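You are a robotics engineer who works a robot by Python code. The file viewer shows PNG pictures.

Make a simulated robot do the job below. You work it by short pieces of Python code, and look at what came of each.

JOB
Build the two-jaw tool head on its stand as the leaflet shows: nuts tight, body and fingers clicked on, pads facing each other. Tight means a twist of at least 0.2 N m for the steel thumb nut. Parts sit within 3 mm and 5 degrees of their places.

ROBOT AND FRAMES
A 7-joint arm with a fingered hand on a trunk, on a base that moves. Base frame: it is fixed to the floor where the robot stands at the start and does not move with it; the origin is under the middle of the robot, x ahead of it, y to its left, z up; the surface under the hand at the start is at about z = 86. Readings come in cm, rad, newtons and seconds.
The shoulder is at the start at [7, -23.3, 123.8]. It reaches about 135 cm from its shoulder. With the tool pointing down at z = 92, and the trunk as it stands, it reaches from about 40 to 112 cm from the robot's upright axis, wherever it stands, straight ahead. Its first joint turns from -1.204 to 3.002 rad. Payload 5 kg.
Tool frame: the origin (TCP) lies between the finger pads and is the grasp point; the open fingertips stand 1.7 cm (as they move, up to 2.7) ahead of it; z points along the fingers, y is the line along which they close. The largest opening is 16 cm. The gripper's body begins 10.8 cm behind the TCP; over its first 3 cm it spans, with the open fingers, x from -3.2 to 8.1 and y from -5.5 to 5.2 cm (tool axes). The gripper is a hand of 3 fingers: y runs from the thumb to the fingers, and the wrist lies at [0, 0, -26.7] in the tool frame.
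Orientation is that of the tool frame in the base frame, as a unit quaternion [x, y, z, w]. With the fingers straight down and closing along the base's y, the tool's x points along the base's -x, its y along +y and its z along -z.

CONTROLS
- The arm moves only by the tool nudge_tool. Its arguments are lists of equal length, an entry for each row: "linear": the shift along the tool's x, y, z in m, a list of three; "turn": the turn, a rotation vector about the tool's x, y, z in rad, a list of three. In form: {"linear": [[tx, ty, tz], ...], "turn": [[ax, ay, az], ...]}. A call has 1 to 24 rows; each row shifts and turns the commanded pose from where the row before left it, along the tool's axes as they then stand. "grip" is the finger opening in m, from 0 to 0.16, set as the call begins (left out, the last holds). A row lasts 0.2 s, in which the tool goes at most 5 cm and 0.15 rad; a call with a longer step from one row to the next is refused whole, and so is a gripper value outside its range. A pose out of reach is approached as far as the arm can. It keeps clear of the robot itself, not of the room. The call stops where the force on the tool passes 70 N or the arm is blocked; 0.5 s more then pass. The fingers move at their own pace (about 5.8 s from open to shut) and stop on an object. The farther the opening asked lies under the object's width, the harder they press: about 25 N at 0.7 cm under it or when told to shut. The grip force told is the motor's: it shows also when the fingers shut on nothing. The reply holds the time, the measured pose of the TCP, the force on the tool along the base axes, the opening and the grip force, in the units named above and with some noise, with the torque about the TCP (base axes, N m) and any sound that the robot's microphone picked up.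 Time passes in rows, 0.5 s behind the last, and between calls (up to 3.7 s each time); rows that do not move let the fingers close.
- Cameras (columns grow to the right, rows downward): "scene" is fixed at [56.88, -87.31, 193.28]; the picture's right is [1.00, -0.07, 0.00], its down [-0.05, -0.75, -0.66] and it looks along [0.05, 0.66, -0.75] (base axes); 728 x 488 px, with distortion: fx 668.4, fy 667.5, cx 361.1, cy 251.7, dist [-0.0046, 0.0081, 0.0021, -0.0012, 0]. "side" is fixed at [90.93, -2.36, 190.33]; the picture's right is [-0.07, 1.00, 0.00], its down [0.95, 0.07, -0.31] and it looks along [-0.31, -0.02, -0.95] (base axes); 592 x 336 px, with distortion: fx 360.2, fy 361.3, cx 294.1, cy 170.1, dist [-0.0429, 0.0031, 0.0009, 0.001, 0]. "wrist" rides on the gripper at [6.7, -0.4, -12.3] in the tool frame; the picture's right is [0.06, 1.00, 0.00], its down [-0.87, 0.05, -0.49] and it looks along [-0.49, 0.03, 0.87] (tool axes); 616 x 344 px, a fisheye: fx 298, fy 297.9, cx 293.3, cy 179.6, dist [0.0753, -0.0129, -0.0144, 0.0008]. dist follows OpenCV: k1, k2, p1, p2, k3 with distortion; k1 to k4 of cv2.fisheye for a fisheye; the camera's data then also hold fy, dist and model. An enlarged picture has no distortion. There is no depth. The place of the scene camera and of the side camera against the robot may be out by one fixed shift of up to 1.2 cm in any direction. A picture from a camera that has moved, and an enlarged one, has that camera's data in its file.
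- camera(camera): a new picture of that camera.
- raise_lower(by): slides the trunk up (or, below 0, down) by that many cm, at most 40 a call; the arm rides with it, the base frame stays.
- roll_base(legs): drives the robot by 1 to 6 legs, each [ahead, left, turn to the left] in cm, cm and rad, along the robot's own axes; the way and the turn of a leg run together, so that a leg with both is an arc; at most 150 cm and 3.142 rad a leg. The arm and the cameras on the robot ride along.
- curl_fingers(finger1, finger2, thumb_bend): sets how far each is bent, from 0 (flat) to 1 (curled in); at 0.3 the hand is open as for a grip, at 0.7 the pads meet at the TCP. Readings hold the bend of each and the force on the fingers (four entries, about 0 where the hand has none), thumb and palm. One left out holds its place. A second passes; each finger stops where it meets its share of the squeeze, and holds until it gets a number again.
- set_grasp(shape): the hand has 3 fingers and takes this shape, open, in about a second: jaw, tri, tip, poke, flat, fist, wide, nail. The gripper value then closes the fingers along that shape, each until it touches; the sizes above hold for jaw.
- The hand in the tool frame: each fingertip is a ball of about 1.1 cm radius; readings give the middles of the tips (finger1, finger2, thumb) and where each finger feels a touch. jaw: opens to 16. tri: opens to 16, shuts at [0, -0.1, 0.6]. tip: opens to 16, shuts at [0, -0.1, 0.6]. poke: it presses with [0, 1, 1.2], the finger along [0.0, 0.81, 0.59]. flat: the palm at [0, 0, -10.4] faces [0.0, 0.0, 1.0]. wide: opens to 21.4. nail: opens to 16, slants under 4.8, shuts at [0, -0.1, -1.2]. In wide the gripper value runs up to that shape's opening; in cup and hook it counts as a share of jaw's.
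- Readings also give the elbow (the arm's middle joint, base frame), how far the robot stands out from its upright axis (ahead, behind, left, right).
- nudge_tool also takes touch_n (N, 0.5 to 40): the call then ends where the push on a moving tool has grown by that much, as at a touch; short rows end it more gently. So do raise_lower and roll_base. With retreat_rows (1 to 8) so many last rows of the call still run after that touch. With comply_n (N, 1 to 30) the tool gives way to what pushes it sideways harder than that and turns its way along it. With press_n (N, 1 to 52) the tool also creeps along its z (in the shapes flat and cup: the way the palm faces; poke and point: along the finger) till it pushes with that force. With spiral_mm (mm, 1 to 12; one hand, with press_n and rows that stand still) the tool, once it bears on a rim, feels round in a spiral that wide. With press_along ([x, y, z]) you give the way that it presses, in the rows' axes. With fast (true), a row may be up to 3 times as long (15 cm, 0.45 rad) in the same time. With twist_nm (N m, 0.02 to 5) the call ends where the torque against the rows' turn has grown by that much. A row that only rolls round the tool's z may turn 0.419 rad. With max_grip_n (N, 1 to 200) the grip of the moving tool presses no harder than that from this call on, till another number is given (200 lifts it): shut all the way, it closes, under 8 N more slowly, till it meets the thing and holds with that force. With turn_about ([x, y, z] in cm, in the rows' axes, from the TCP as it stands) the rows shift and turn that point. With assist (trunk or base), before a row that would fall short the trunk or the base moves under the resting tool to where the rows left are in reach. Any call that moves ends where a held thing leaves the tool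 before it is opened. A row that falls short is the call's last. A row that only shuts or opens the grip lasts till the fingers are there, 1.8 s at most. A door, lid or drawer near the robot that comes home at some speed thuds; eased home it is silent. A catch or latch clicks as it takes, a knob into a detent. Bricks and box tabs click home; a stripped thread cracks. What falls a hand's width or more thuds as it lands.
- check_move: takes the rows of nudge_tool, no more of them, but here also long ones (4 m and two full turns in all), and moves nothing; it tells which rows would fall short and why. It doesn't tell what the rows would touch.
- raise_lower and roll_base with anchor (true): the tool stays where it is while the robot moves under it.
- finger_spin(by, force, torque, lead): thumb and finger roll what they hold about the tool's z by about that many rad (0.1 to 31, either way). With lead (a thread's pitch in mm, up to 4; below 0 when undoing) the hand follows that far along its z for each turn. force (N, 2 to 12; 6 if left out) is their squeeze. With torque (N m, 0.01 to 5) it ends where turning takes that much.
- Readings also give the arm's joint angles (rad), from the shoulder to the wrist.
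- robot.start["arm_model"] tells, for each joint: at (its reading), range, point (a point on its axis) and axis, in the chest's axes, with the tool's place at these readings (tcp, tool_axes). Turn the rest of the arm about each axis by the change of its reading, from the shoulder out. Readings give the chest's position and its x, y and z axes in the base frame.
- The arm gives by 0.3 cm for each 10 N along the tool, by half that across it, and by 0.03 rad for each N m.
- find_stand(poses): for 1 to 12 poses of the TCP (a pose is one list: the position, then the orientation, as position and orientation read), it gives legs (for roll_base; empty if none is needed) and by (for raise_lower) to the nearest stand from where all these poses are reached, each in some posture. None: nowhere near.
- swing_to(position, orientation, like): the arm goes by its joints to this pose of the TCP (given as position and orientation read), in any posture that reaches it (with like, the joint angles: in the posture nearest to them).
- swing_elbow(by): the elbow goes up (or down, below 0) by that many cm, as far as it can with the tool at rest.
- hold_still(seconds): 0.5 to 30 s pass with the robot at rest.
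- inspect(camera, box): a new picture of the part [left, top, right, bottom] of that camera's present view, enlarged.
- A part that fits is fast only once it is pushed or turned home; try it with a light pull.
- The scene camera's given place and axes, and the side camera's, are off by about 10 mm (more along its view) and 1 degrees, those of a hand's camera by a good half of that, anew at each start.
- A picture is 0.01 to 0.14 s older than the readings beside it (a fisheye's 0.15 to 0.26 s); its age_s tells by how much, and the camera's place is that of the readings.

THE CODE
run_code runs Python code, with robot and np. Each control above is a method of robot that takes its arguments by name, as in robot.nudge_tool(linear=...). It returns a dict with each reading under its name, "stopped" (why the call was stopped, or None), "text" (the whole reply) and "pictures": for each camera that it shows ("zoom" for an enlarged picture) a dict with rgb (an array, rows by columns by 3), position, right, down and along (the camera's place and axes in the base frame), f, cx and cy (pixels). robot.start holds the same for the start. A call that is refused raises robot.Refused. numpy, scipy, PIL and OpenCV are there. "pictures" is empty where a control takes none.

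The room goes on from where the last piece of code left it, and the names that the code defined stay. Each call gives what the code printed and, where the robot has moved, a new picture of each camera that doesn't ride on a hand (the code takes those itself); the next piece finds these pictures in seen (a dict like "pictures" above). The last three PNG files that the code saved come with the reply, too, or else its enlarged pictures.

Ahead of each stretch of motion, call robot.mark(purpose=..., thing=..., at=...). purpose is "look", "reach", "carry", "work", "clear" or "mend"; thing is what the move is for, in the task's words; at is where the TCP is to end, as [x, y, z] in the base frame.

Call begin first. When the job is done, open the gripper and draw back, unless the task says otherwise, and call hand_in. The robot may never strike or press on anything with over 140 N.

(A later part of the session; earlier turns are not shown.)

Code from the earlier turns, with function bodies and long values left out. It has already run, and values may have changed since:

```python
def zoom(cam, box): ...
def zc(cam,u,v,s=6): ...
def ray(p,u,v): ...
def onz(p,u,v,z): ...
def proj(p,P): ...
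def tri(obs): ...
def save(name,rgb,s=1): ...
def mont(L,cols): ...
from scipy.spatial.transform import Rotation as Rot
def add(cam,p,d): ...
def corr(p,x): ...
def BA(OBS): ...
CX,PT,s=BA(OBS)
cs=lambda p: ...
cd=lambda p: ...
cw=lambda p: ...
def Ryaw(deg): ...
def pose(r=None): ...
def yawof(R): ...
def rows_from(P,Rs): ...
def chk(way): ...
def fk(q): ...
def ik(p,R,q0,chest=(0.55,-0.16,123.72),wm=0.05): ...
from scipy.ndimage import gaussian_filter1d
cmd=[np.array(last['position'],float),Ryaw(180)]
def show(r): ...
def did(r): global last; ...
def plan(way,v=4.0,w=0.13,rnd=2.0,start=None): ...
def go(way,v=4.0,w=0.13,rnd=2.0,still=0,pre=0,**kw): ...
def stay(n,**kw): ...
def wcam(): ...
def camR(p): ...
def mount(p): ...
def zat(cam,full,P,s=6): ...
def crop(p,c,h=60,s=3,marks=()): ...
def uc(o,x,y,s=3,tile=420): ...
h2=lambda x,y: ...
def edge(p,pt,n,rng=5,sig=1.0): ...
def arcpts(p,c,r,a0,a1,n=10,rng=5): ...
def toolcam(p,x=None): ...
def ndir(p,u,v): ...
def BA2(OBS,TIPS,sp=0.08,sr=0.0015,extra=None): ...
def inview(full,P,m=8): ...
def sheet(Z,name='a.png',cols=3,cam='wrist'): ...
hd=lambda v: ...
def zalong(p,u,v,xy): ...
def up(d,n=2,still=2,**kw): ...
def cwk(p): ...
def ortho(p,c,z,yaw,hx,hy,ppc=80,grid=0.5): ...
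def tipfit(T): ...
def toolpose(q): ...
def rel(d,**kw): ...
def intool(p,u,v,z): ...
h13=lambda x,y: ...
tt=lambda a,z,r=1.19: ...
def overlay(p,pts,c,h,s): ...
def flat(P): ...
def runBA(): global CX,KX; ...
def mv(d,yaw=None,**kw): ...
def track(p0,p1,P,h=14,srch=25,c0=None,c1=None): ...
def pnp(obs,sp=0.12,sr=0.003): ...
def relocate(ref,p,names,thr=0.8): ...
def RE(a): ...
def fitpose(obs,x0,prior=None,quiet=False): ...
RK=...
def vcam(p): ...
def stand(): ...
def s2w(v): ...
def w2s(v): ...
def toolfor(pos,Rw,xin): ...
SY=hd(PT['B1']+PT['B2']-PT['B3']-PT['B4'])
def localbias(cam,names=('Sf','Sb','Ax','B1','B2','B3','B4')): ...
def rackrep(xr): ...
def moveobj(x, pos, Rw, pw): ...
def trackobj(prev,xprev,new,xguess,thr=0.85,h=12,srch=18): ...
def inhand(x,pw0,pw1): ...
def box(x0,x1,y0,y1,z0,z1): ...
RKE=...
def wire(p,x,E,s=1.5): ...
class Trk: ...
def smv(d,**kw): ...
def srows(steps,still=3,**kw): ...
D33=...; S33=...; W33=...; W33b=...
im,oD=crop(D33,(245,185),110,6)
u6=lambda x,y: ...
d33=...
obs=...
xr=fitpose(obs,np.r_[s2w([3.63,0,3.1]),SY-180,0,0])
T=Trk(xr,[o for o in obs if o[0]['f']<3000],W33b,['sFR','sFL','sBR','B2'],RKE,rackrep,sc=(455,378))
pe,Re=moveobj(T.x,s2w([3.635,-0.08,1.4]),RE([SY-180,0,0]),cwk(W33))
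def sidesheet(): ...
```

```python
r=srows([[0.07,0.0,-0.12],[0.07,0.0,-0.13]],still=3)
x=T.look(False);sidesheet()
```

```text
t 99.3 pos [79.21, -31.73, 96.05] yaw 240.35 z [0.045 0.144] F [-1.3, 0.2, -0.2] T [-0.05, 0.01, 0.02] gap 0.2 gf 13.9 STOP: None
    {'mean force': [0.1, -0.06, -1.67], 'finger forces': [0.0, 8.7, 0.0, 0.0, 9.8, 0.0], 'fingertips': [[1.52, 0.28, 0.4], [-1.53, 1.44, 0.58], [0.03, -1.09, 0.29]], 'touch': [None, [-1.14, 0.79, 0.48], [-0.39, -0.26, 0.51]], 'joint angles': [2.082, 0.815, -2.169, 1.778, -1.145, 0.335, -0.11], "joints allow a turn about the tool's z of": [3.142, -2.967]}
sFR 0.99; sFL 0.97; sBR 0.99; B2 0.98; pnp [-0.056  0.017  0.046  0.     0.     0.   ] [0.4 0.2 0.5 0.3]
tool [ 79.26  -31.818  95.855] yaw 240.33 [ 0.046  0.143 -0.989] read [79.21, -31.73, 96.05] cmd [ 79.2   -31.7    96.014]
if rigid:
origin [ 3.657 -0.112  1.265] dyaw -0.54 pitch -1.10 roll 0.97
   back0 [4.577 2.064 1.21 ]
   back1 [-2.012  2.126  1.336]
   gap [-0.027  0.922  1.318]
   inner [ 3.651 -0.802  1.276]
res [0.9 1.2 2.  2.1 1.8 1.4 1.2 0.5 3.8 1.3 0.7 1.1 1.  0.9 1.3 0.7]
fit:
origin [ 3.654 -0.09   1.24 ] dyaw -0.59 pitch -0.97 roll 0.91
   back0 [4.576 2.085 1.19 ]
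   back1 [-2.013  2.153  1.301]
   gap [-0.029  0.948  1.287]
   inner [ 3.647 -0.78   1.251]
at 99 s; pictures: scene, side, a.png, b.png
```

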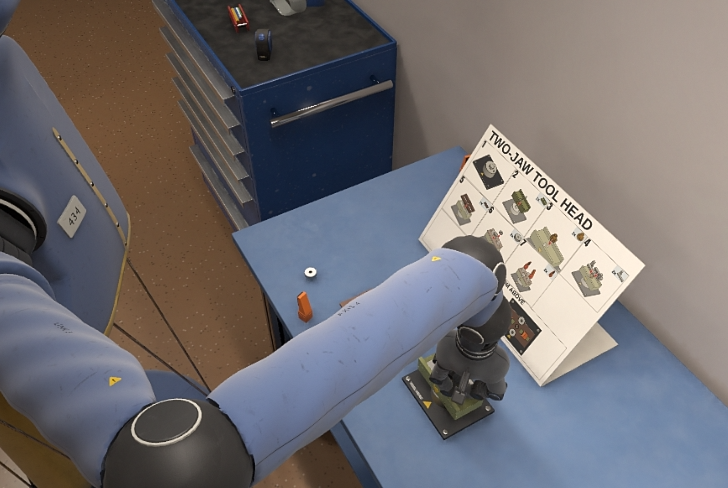

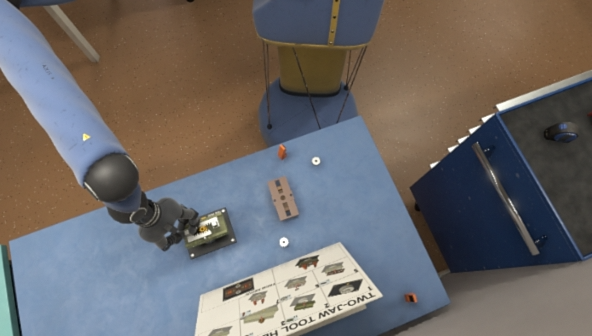

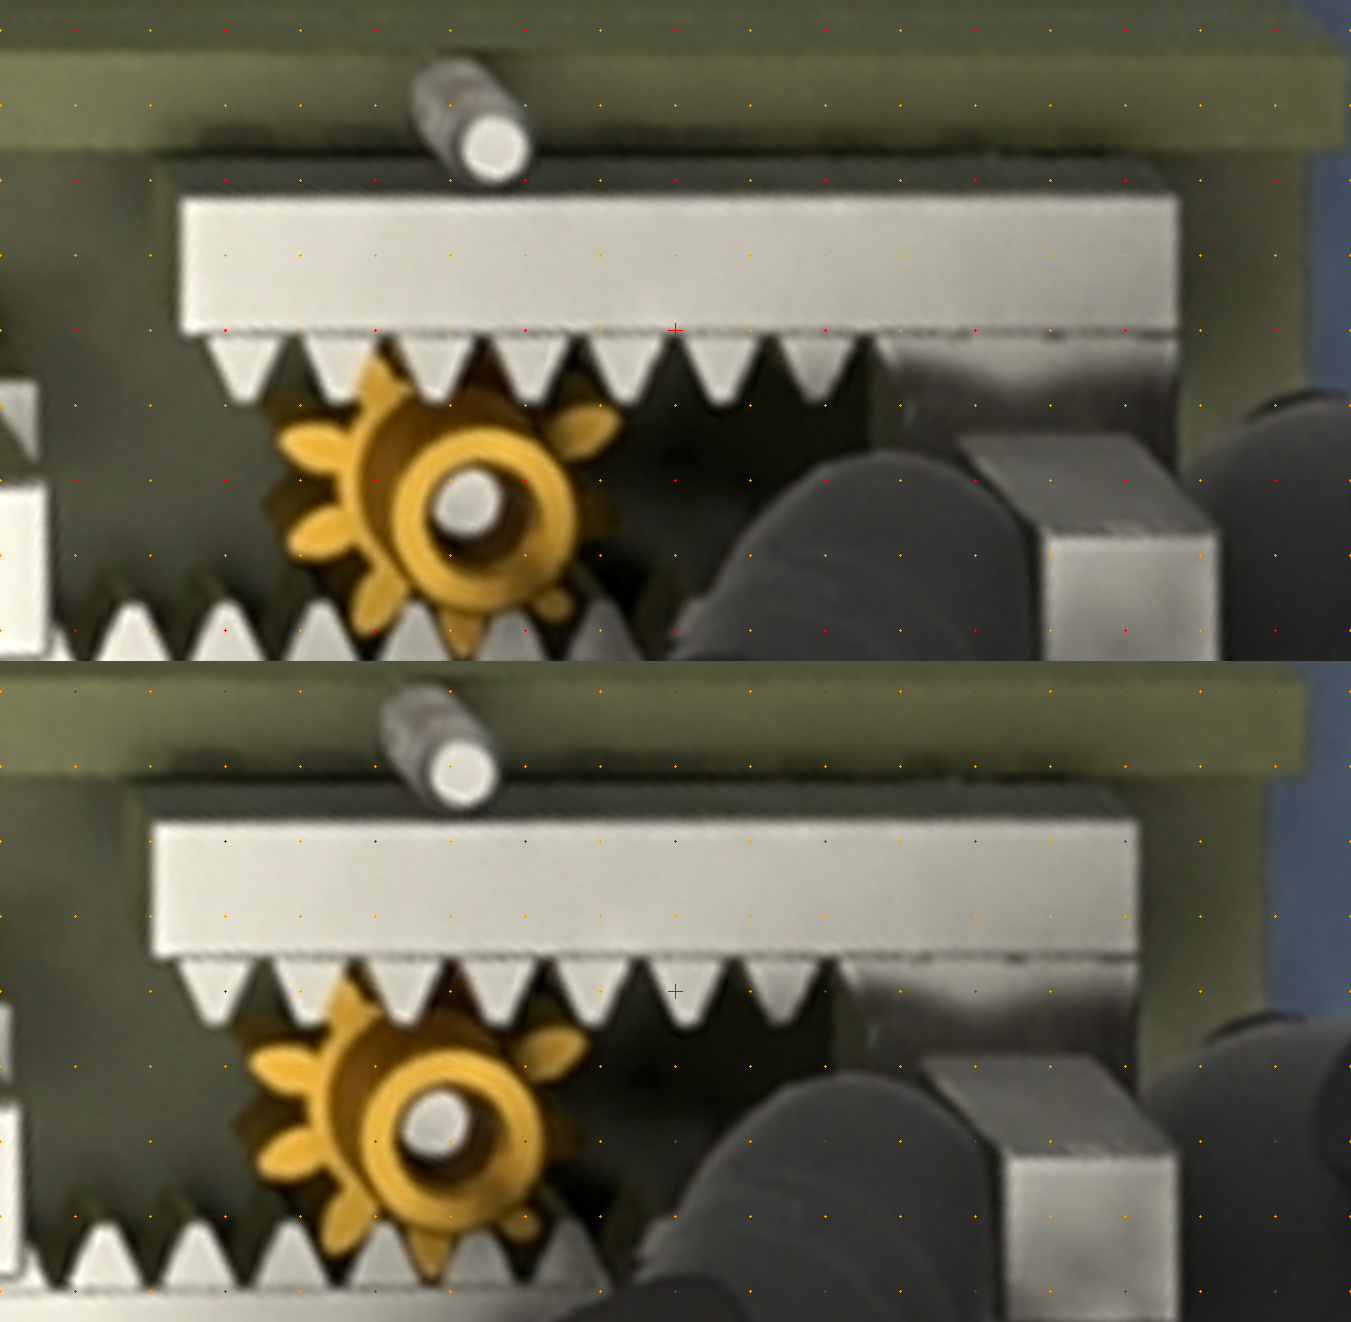

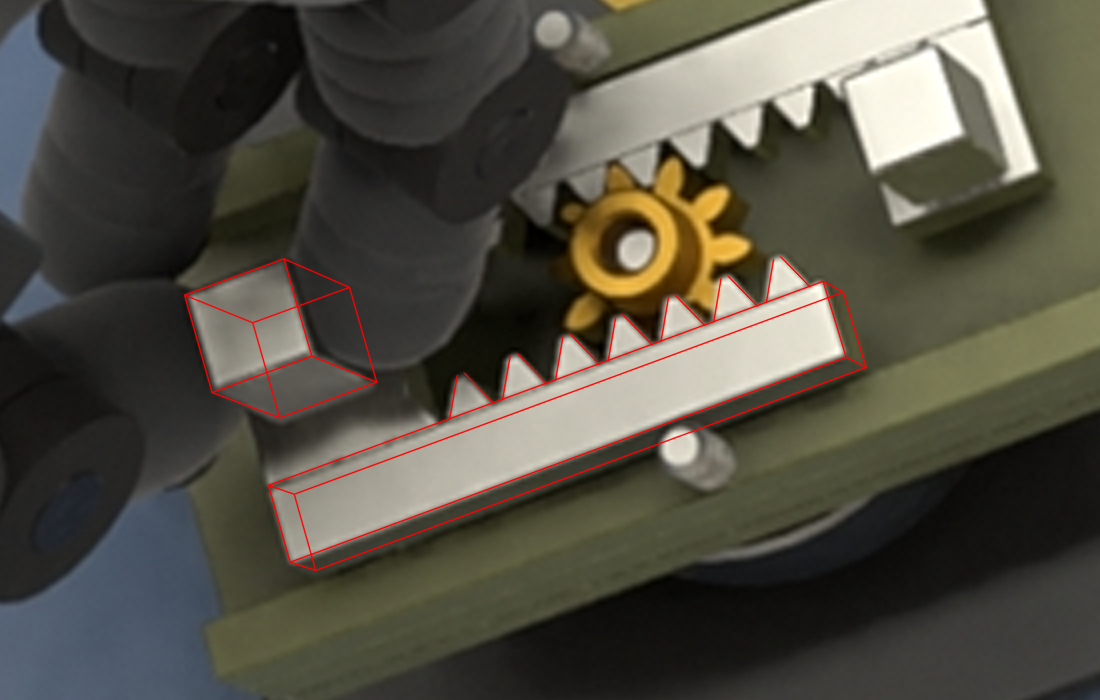

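```python
r=srows([[-0.05,0.0,-0.06],[-0.01,0.0,-0.07],[0,0,-0.08],[0,0,-0.12]]+[[0,0,-0.18]]*5,touch_n=2.5)
x=T.look(False);sidesheet()
```

```text
t 100.9 pos [79.28, -31.7, 95.75] yaw 240.36 z [0.048 0.143] F [-0.2, -1.1, 0.9] T [-0.04, -0.03, 0.03] gap 0.23 gf 14.1 STOP: stopped in row 5: the force on the tool changed by as much as was asked; the commanded pose now lies on the row's line, as far along as the tool got
    {'finger forces': [0.0, 9.4, 0.0, 0.0, 10.7, 0.0], 'fingertips': [[1.45, 0.3, 0.31], [-1.53, 1.44, 0.58], [-0.03, -1.0, 0.37]], 'touch': [None, [-1.04, 0.83, 0.5], [-0.42, -0.31, 0.48]], 'joint angles': [2.079, 0.815, -2.168, 1.778, -1.143, 0.333, -0.112], "joints allow a turn about the tool's z of": [3.142, -2.967], 'stopped in row 5': "the force on the tool changed by as much as was asked; the commanded pose now lies on the row's line, as far along as the tool got"}
sFR 1.0; sFL 0.98; sBR 1.0; B2 0.97; pnp [ 0.042 -0.004  0.158  0.     0.     0.   ] [0.3 0.3 0.5 0.2]
tool [ 79.274 -31.831  95.687] yaw 240.37 [ 0.048  0.143 -0.989] read [79.28, -31.7, 95.75] cmd [ 79.28 -31.7   95.75]
if rigid:
origin [ 3.675 -0.081  1.072] dyaw -0.57 pitch -0.91 roll 0.85
   back0 [4.596 2.095 1.025]
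   back1 [-1.993  2.16   1.129]
   gap [-0.008  0.955  1.115]
   inner [ 3.669 -0.771  1.082]
res [1.1 1.4 1.8 3.3 2.2 2.5 1.5 0.4 4.7 1.6 1.  1.3 1.3 0.2 3.3 0.7]
fit:
origin [ 3.662 -0.045  1.083] dyaw -0.67 pitch -0.91 roll -0.27
   back0 [4.587 2.129 1.079]
   back1 [-2.002  2.206  1.183]
   gap [-0.02   0.998  1.146]
   inner [ 3.653 -0.735  1.079]
at 101 s; pictures: scene, side, a.png, b.png
```

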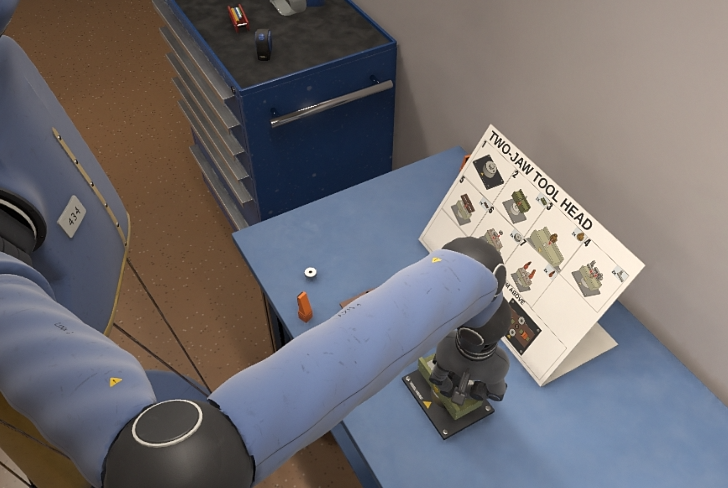

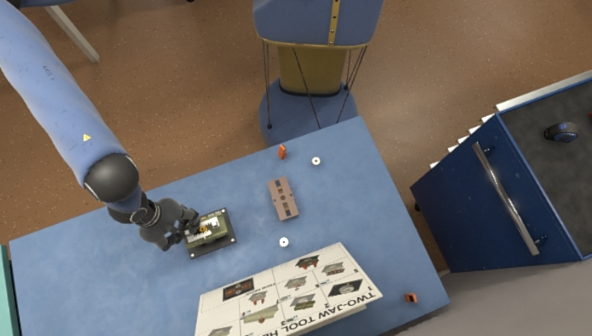

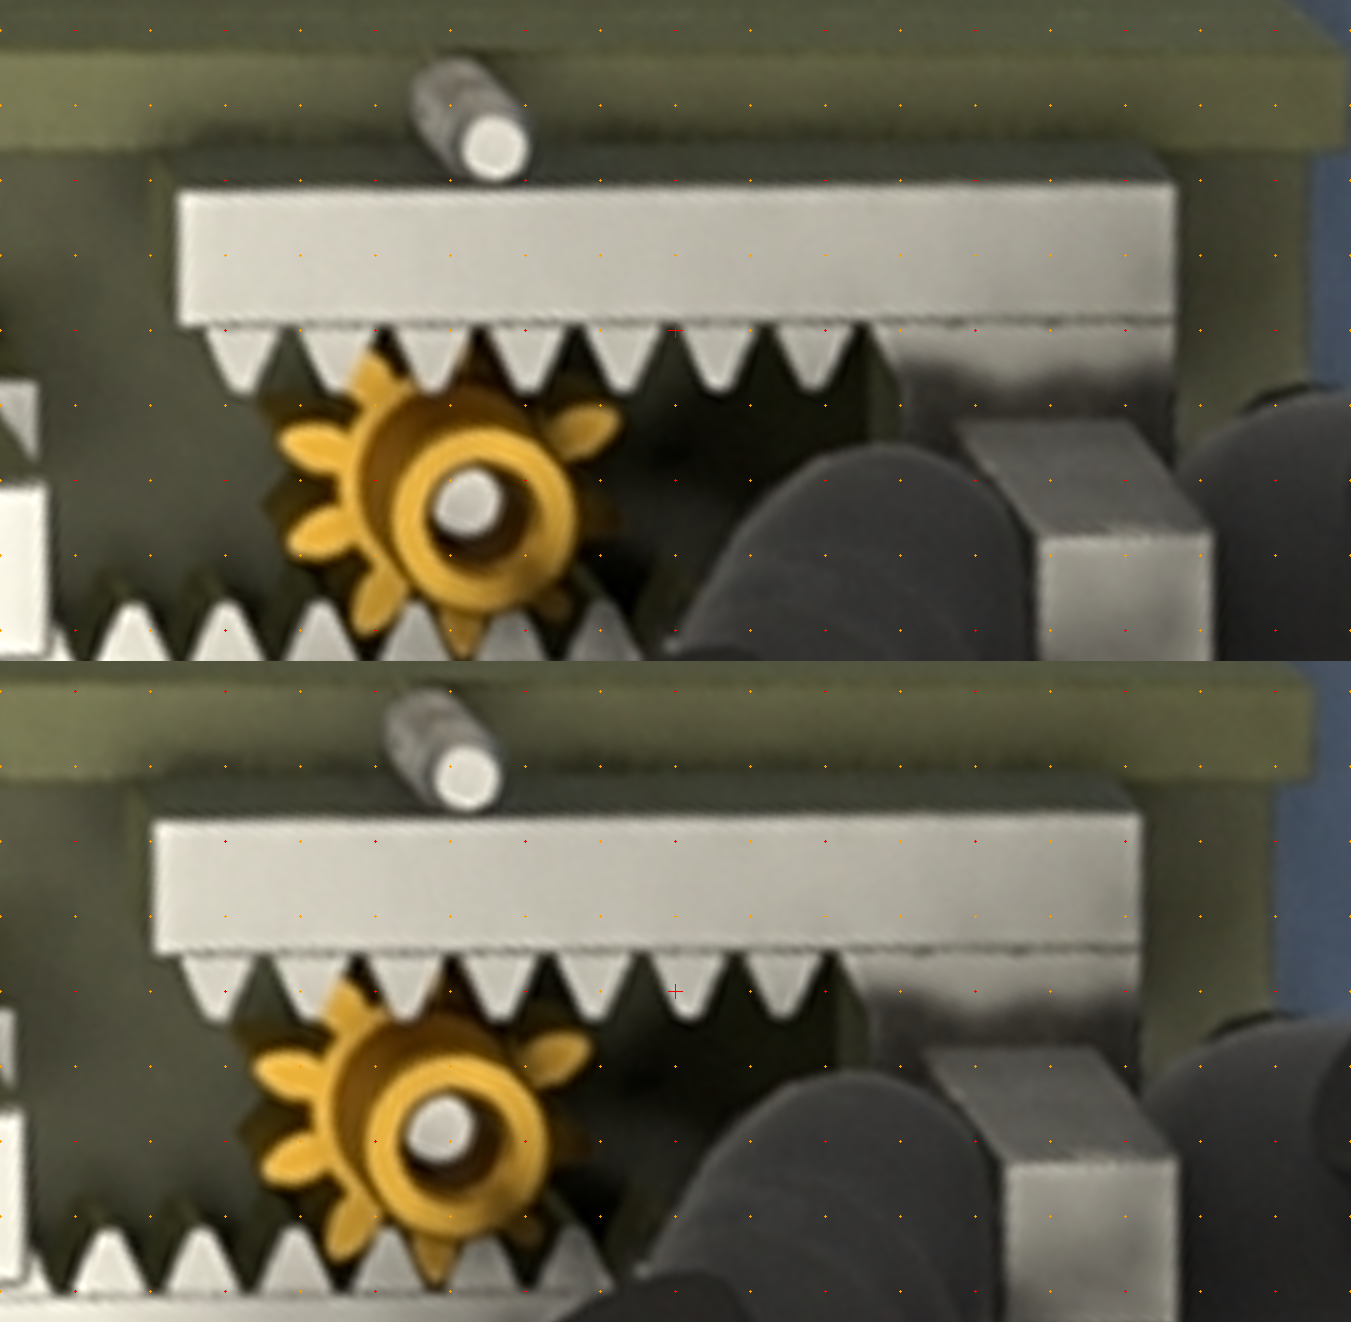

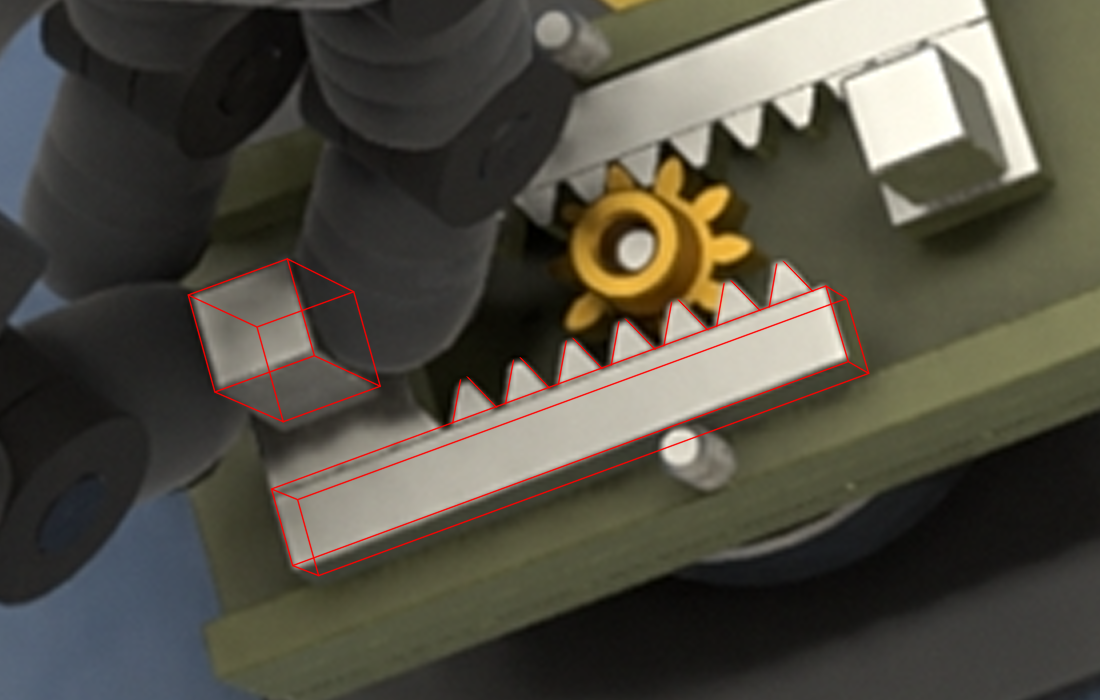

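```python
def about(pivot,rv,d,pw):
    t,R=toolpose(pw);dR=Rot.from_rotvec(stand()[1]@np.radians(rv)).as_matrix();pv=s2w(pivot)
    t2=pv+dR@(t-pv)+stand()[1]@np.array(d,float);return cmd[0]+t2-t,dR@cmd[1]
r=go([about([1.3,2.23,1.09],[-2.3,0,-0.2],[-0.06,-0.05,0.04],cwk(T.W))],v=0.1,w=0.02,still=3)
x=T.look(False);sidesheet()
```

```text
t 102.3 pos [79.14, -31.54, 95.92] yaw 240.18 z [0.015 0.133] F [-0.5, -1.0, -1.3] T [-0.05, -0.04, -0.01] gap 0.22 gf 13.9 STOP: None
    {'mean force': [0.16, -0.61, -0.75], 'finger forces': [0.0, 9.3, 0.0, 0.0, 10.8, 0.1], 'fingertips': [[1.45, 0.3, 0.31], [-1.53, 1.44, 0.58], [0.02, -1.1, 0.36]], 'touch': [None, [-1.12, 0.81, 0.46], [-0.4, -0.28, 0.5]], 'joint angles': [2.077, 0.792, -2.171, 1.754, -1.166, 0.363, -0.117], "joints allow a turn about the tool's z of": [3.142, -2.967]}
sFR 0.99; sFL 0.97; sBR 0.97; B2 0.97; pnp [-0.048 -0.022 -0.029  0.    -0.001 -0.   ] [0.3 0.2 0.2 0.1]
tool [ 79.275 -31.662  95.789] yaw 240.20 [ 0.015  0.132 -0.991] read [79.14, -31.54, 95.92] cmd [ 79.305 -31.611  95.902]
if rigid:
origin [ 3.497 -0.075  1.17 ] dyaw -0.70 pitch -1.10 roll 1.68
   back0 [4.422 2.098 1.088]
   back1 [-2.166  2.179  1.215]
   gap [-0.185  0.97   1.212]
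   inner [ 3.489 -0.764  1.19 ]
res [0.7 1.  1.7 2.  2.3 1.2 1.4 0.4 3.3 1.1 0.5 1.  0.7 1.3 0.2 2.7 0.7]
fit:
origin [ 3.492 -0.015  1.163] dyaw -0.73 pitch -1.34 roll 0.95
   back0 [4.419 2.159 1.106]
   back1 [-2.169  2.242  1.26 ]
   gap [-0.188  1.032  1.233]
   inner [ 3.484 -0.704  1.175]
at 102 s; pictures: scene, side, a.png, b.png
```

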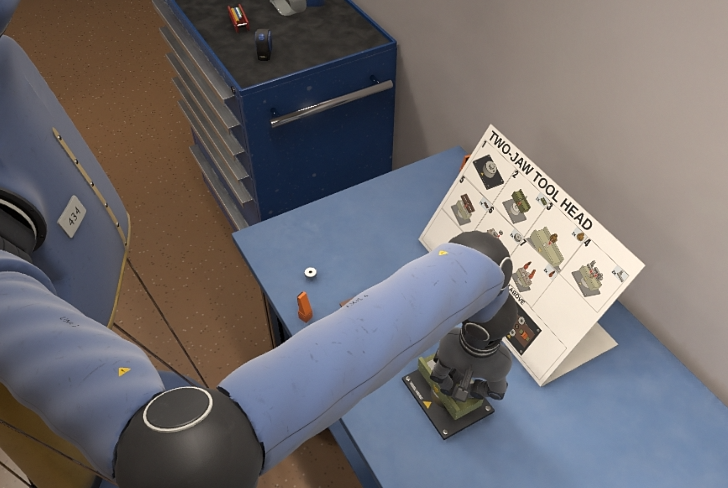

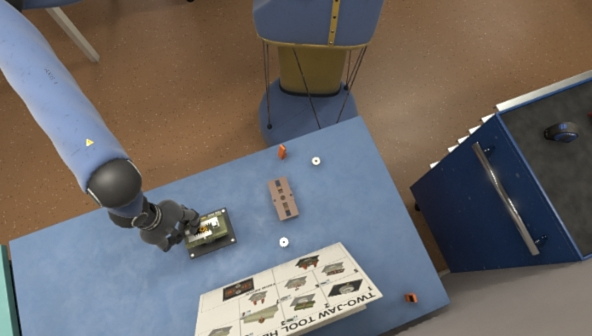

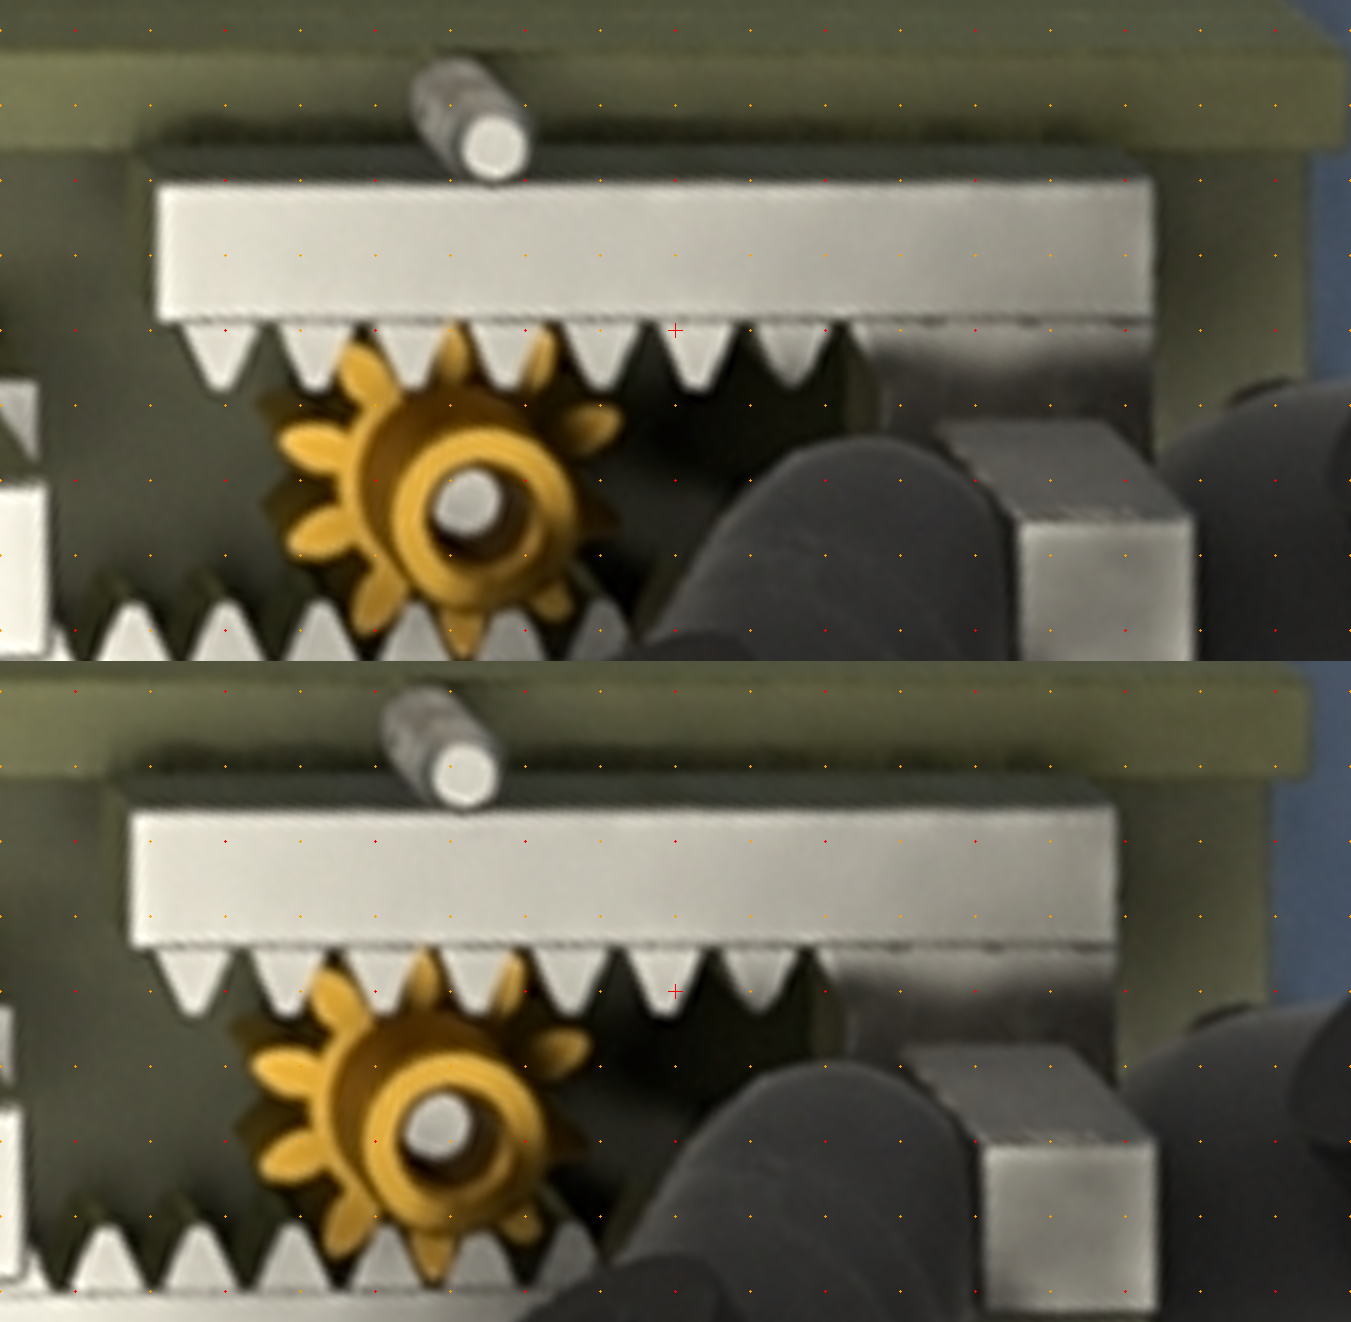

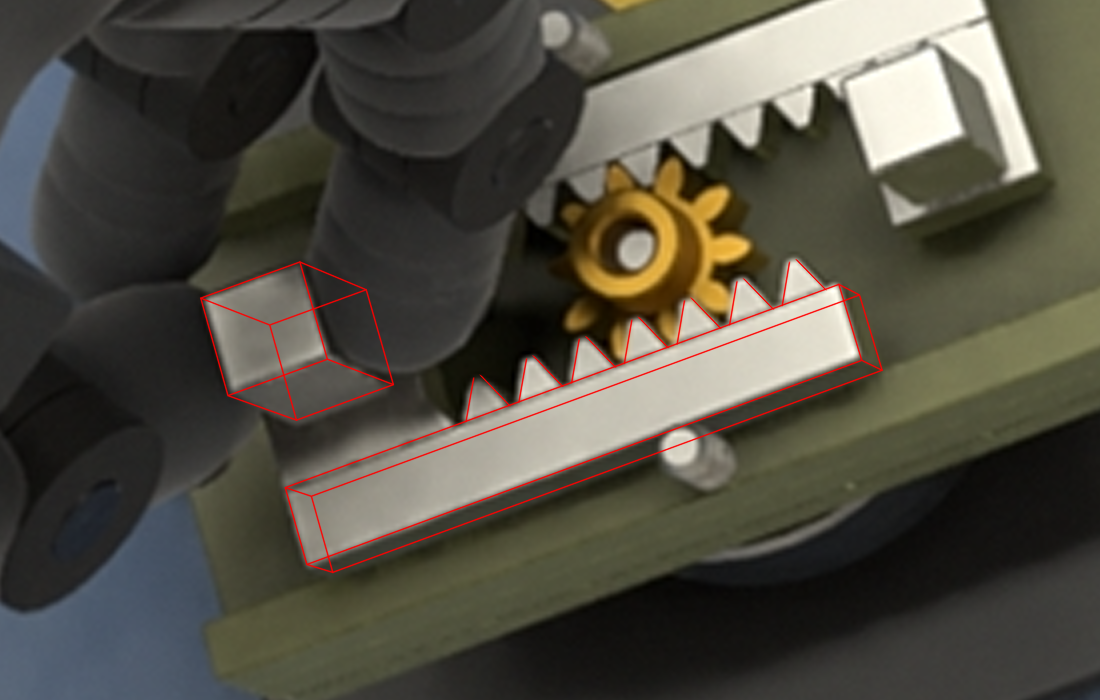

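```python
def barmeas(D_,ztop):
    im=ortho(cd(D_),s2w([1.5,1,0]),s2w([0,0,ztop])[2],SY,4.5,2.2,150,grid=0).astype(float).mean(2)
    g=lambda v:np.gradient(gaussian_filter1d(v,2))
    row=g(im[200:250].mean(0));xl=80+np.argmax(row[80:220]);xr_=1060+np.argmin(row[1060:1200])
    ya=120+np.argmax(g(im[:,200:320].mean(1))[120:200]);yb=120+np.argmax(g(im[:,950:1070].mean(1))[120:200])
    X=(xl+xr_)/2/150-3+2.395;out=(X,3.2-ya/150,3.2-yb/150);print('post X %.3f  back edge %.3f %.3f'%out);return out
barmeas(T.D,2.16)
r=srows([[0.045,-0.05,0],[0.045,-0.055,0]],still=3)
x=T.look(False);m=barmeas(T.D,w2s(T.g[:3])[2]+1.0)
if abs(m[0]-3.635)<0.07 and 2.07<min(m[1:]) and max(m[1:])<2.135:
    r=srows([[0,0.0,-0.07],[0,0.0,-0.07],[0,0,-0.08],[0,0,-0.12]]+[[0,0,-0.17]]*5,touch_n=2.5)
    x=T.look(False)
sidesheet()
```

```text
post X 3.548  back edge 2.193 2.200
t 103.4 pos [79.13, -31.69, 95.9] yaw 240.23 z [0.014 0.135] F [-0.2, 0.4, -1.4] T [0.0, 0.01, -0.02] gap 0.22 gf 14.1 STOP: None
    {'mean force': [0.0, 0.1, -1.19], 'finger forces': [0.0, 9.2, 0.0, 0.0, 10.5, 0.1], 'fingertips': [[1.45, 0.3, 0.31], [-1.53, 1.44, 0.58], [0.02, -1.1, 0.36]], 'touch': [None, [-1.0, 0.82, 0.5], [-0.37, -0.26, 0.61]], 'joint angles': [2.077, 0.794, -2.171, 1.754, -1.168, 0.365, -0.119], "joints allow a turn about the tool's z of": [3.142, -2.967]}
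sFR 1.0; sFL 0.99; sBR 0.98; B2 0.97; pnp [-0.071 -0.099  0.01   0.001 -0.001 -0.   ] [0.3 0.2 0.2 0.1]
tool [ 79.286 -31.761  95.826] yaw 240.17 [ 0.015  0.132 -0.991] read [79.13, -31.69, 95.9] cmd [ 79.248 -31.737  95.902]
if rigid:
origin [ 3.588 -0.047  1.2  ] dyaw -0.76 pitch -1.32 roll 0.98
   back0 [4.516 2.125 1.142]
   back1 [-2.072  2.212  1.294]
   gap [-0.092  1.001  1.268]
   inner [ 3.579 -0.737  1.212]
res [0.7 1.3 2.1 1.8 2.2 1.2 1.3 0.4 3.7 1.1 0.5 0.9 0.8 1.2 0.7 2.3 1. ]
fit:
origin [ 3.566 -0.036  1.195] dyaw -0.53 pitch -1.71 roll 0.86
   back0 [4.485 2.14  1.135]
   back1 [-2.102  2.202  1.332]
   gap [-0.117  0.998  1.29 ]
   inner [ 3.56  -0.726  1.205]
post X 3.622  back edge 2.147 2.180
at 103 s; pictures: scene, side, a.png, b.png
```

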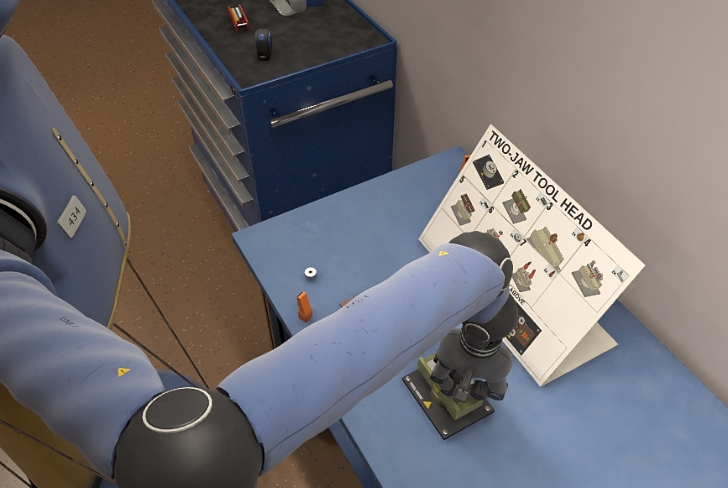

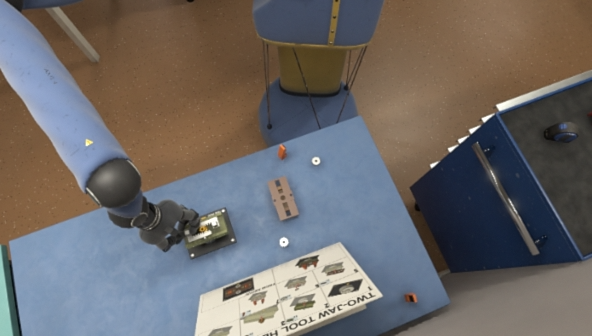

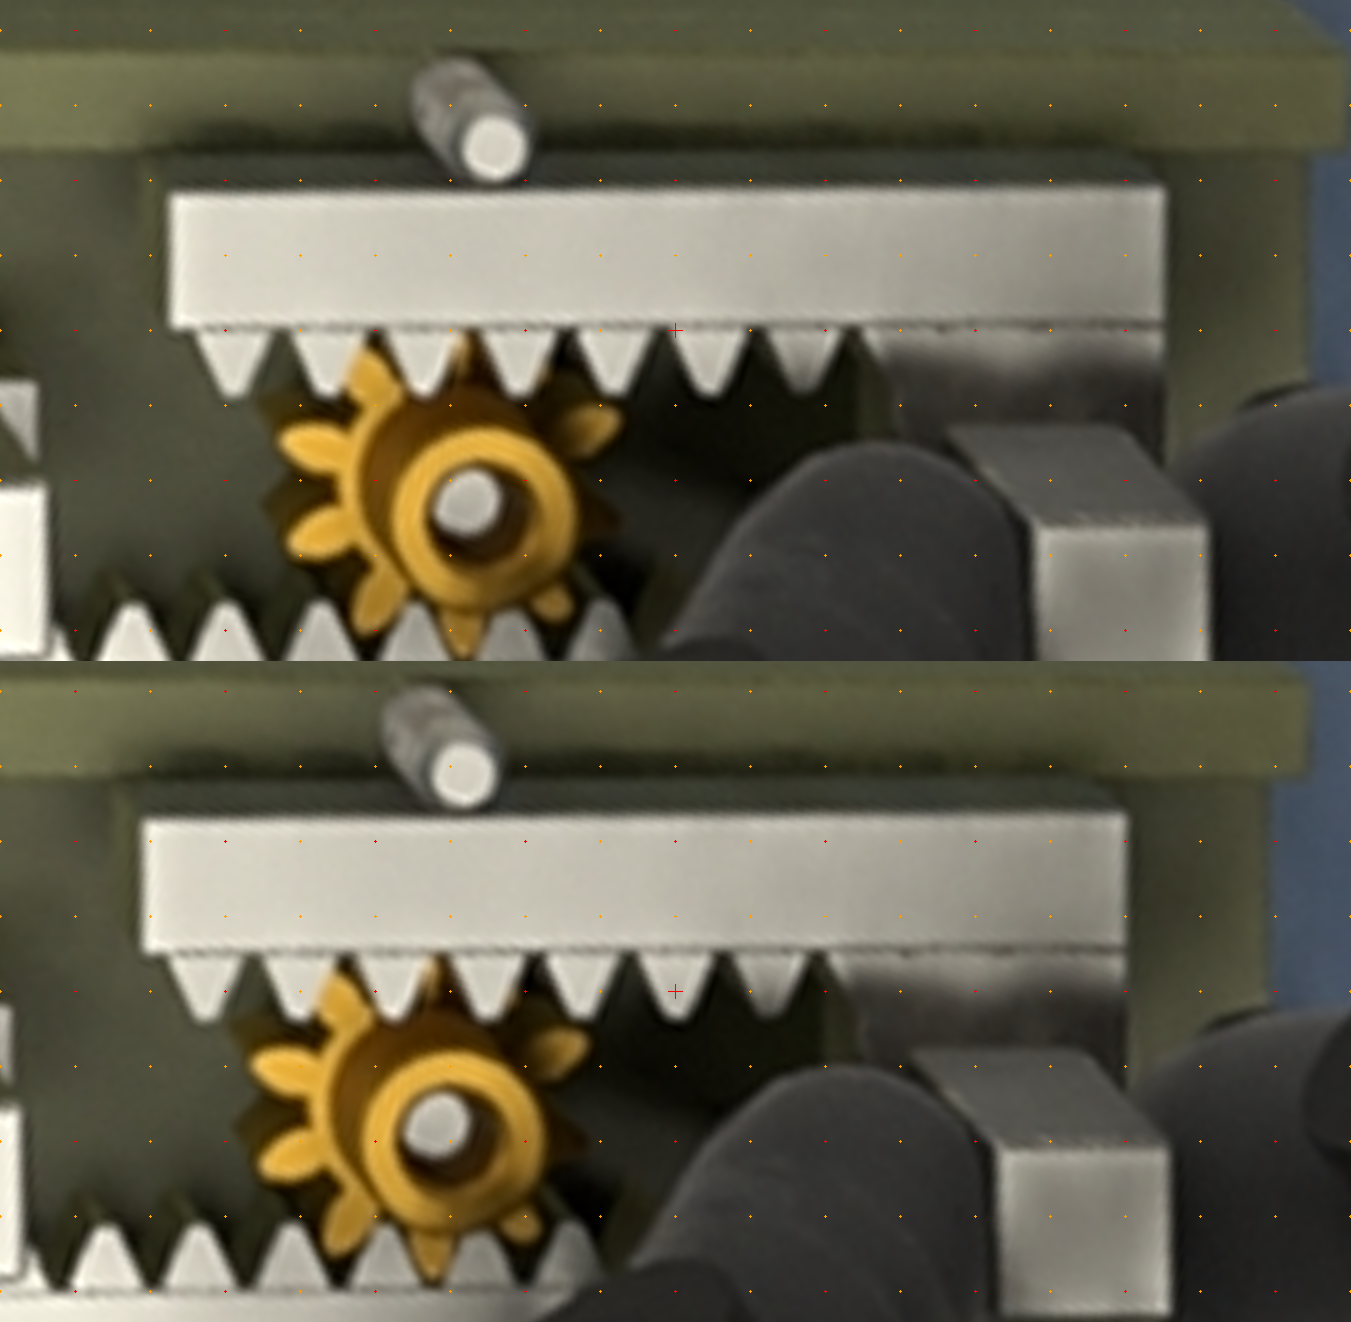

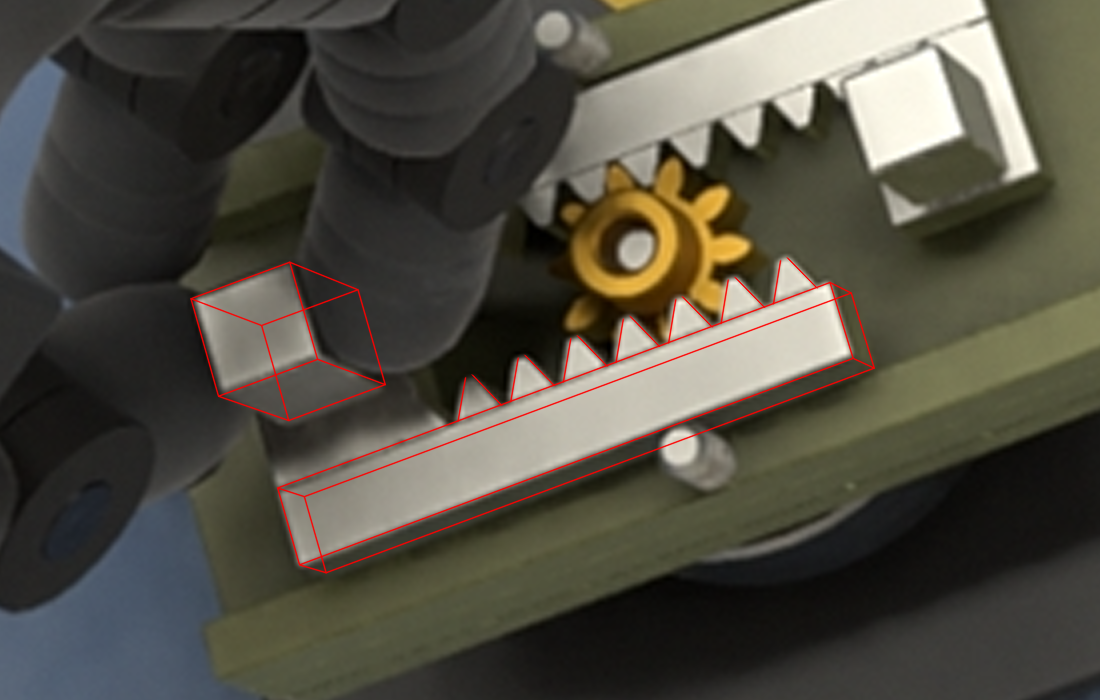

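```python
r=srows([[0.0,-0.045,0],[0.0,-0.045,0]],still=3)
x=T.look(False);m=barmeas(T.D,w2s(T.g[:3])[2]+1.0)
if abs(m[0]-3.635)<0.07 and 2.03<min(m[1:]) and max(m[1:])<2.125:
    r=srows([[0,0.0,-0.07],[0,0.0,-0.07],[0,0,-0.08],[0,0,-0.12]]+[[0,0,-0.17]]*5,touch_n=2.5)
    x=T.look(False);m=barmeas(T.D,w2s(T.g[:3])[2]+1.0)
sidesheet()
```

```text
t 104.5 pos [79.19, -31.63, 95.87] yaw 240.24 z [0.013 0.132] F [0.2, -0.8, -1.0] T [-0.02, 0.09, 0.0] gap 0.22 gf 14.2 STOP: None
    {'mean force': [0.02, 0.0, -1.28], 'finger forces': [0.0, 9.3, 0.0, 0.0, 10.6, 0.0], 'fingertips': [[1.45, 0.3, 0.31], [-1.53, 1.44, 0.58], [0.02, -1.1, 0.36]], 'touch': [None, [-1.15, 0.82, 0.47], [-0.37, -0.33, 0.55]], 'joint angles': [2.077, 0.796, -2.171, 1.756, -1.168, 0.363, -0.119], "joints allow a turn about the tool's z of": [3.142, -2.967]}
sFR 0.99; sFL 1.0; sBR 0.98; B2 0.98; pnp [-0.111 -0.023  0.007  0.001 -0.001 -0.001] [0.1 0.3 0.1 0.1]
tool [ 79.198 -31.856  95.838] yaw 240.10 [ 0.015  0.131 -0.991] read [79.19, -31.63, 95.87] cmd [ 79.167 -31.776  95.902]
if rigid:
origin [ 3.616 -0.156  1.207] dyaw -0.60 pitch -1.68 roll 0.87
   back0 [4.538 2.019 1.147]
   back1 [-2.049  2.089  1.34 ]
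   gap [-0.066  0.883  1.3  ]
   inner [ 3.609 -0.846  1.217]
res [ 0.9  1.7  2.1  1.5  2.4  0.9  1.5  0.5  3.2  1.1  0.5  0.8  0.9  1.2
  0.9 16.9  0.6]
fit:
origin [ 3.629 -0.218  1.167] dyaw -0.58 pitch -1.47 roll 2.43
   back0 [4.548 1.956 1.051]
   back1 [-2.039  2.022  1.22 ]
   gap [-0.055  0.818  1.219]
   inner [ 3.623 -0.907  1.196]
post X 3.662  back edge 2.020 2.040
at 105 s; pictures: scene, side, a.png, b.png
```

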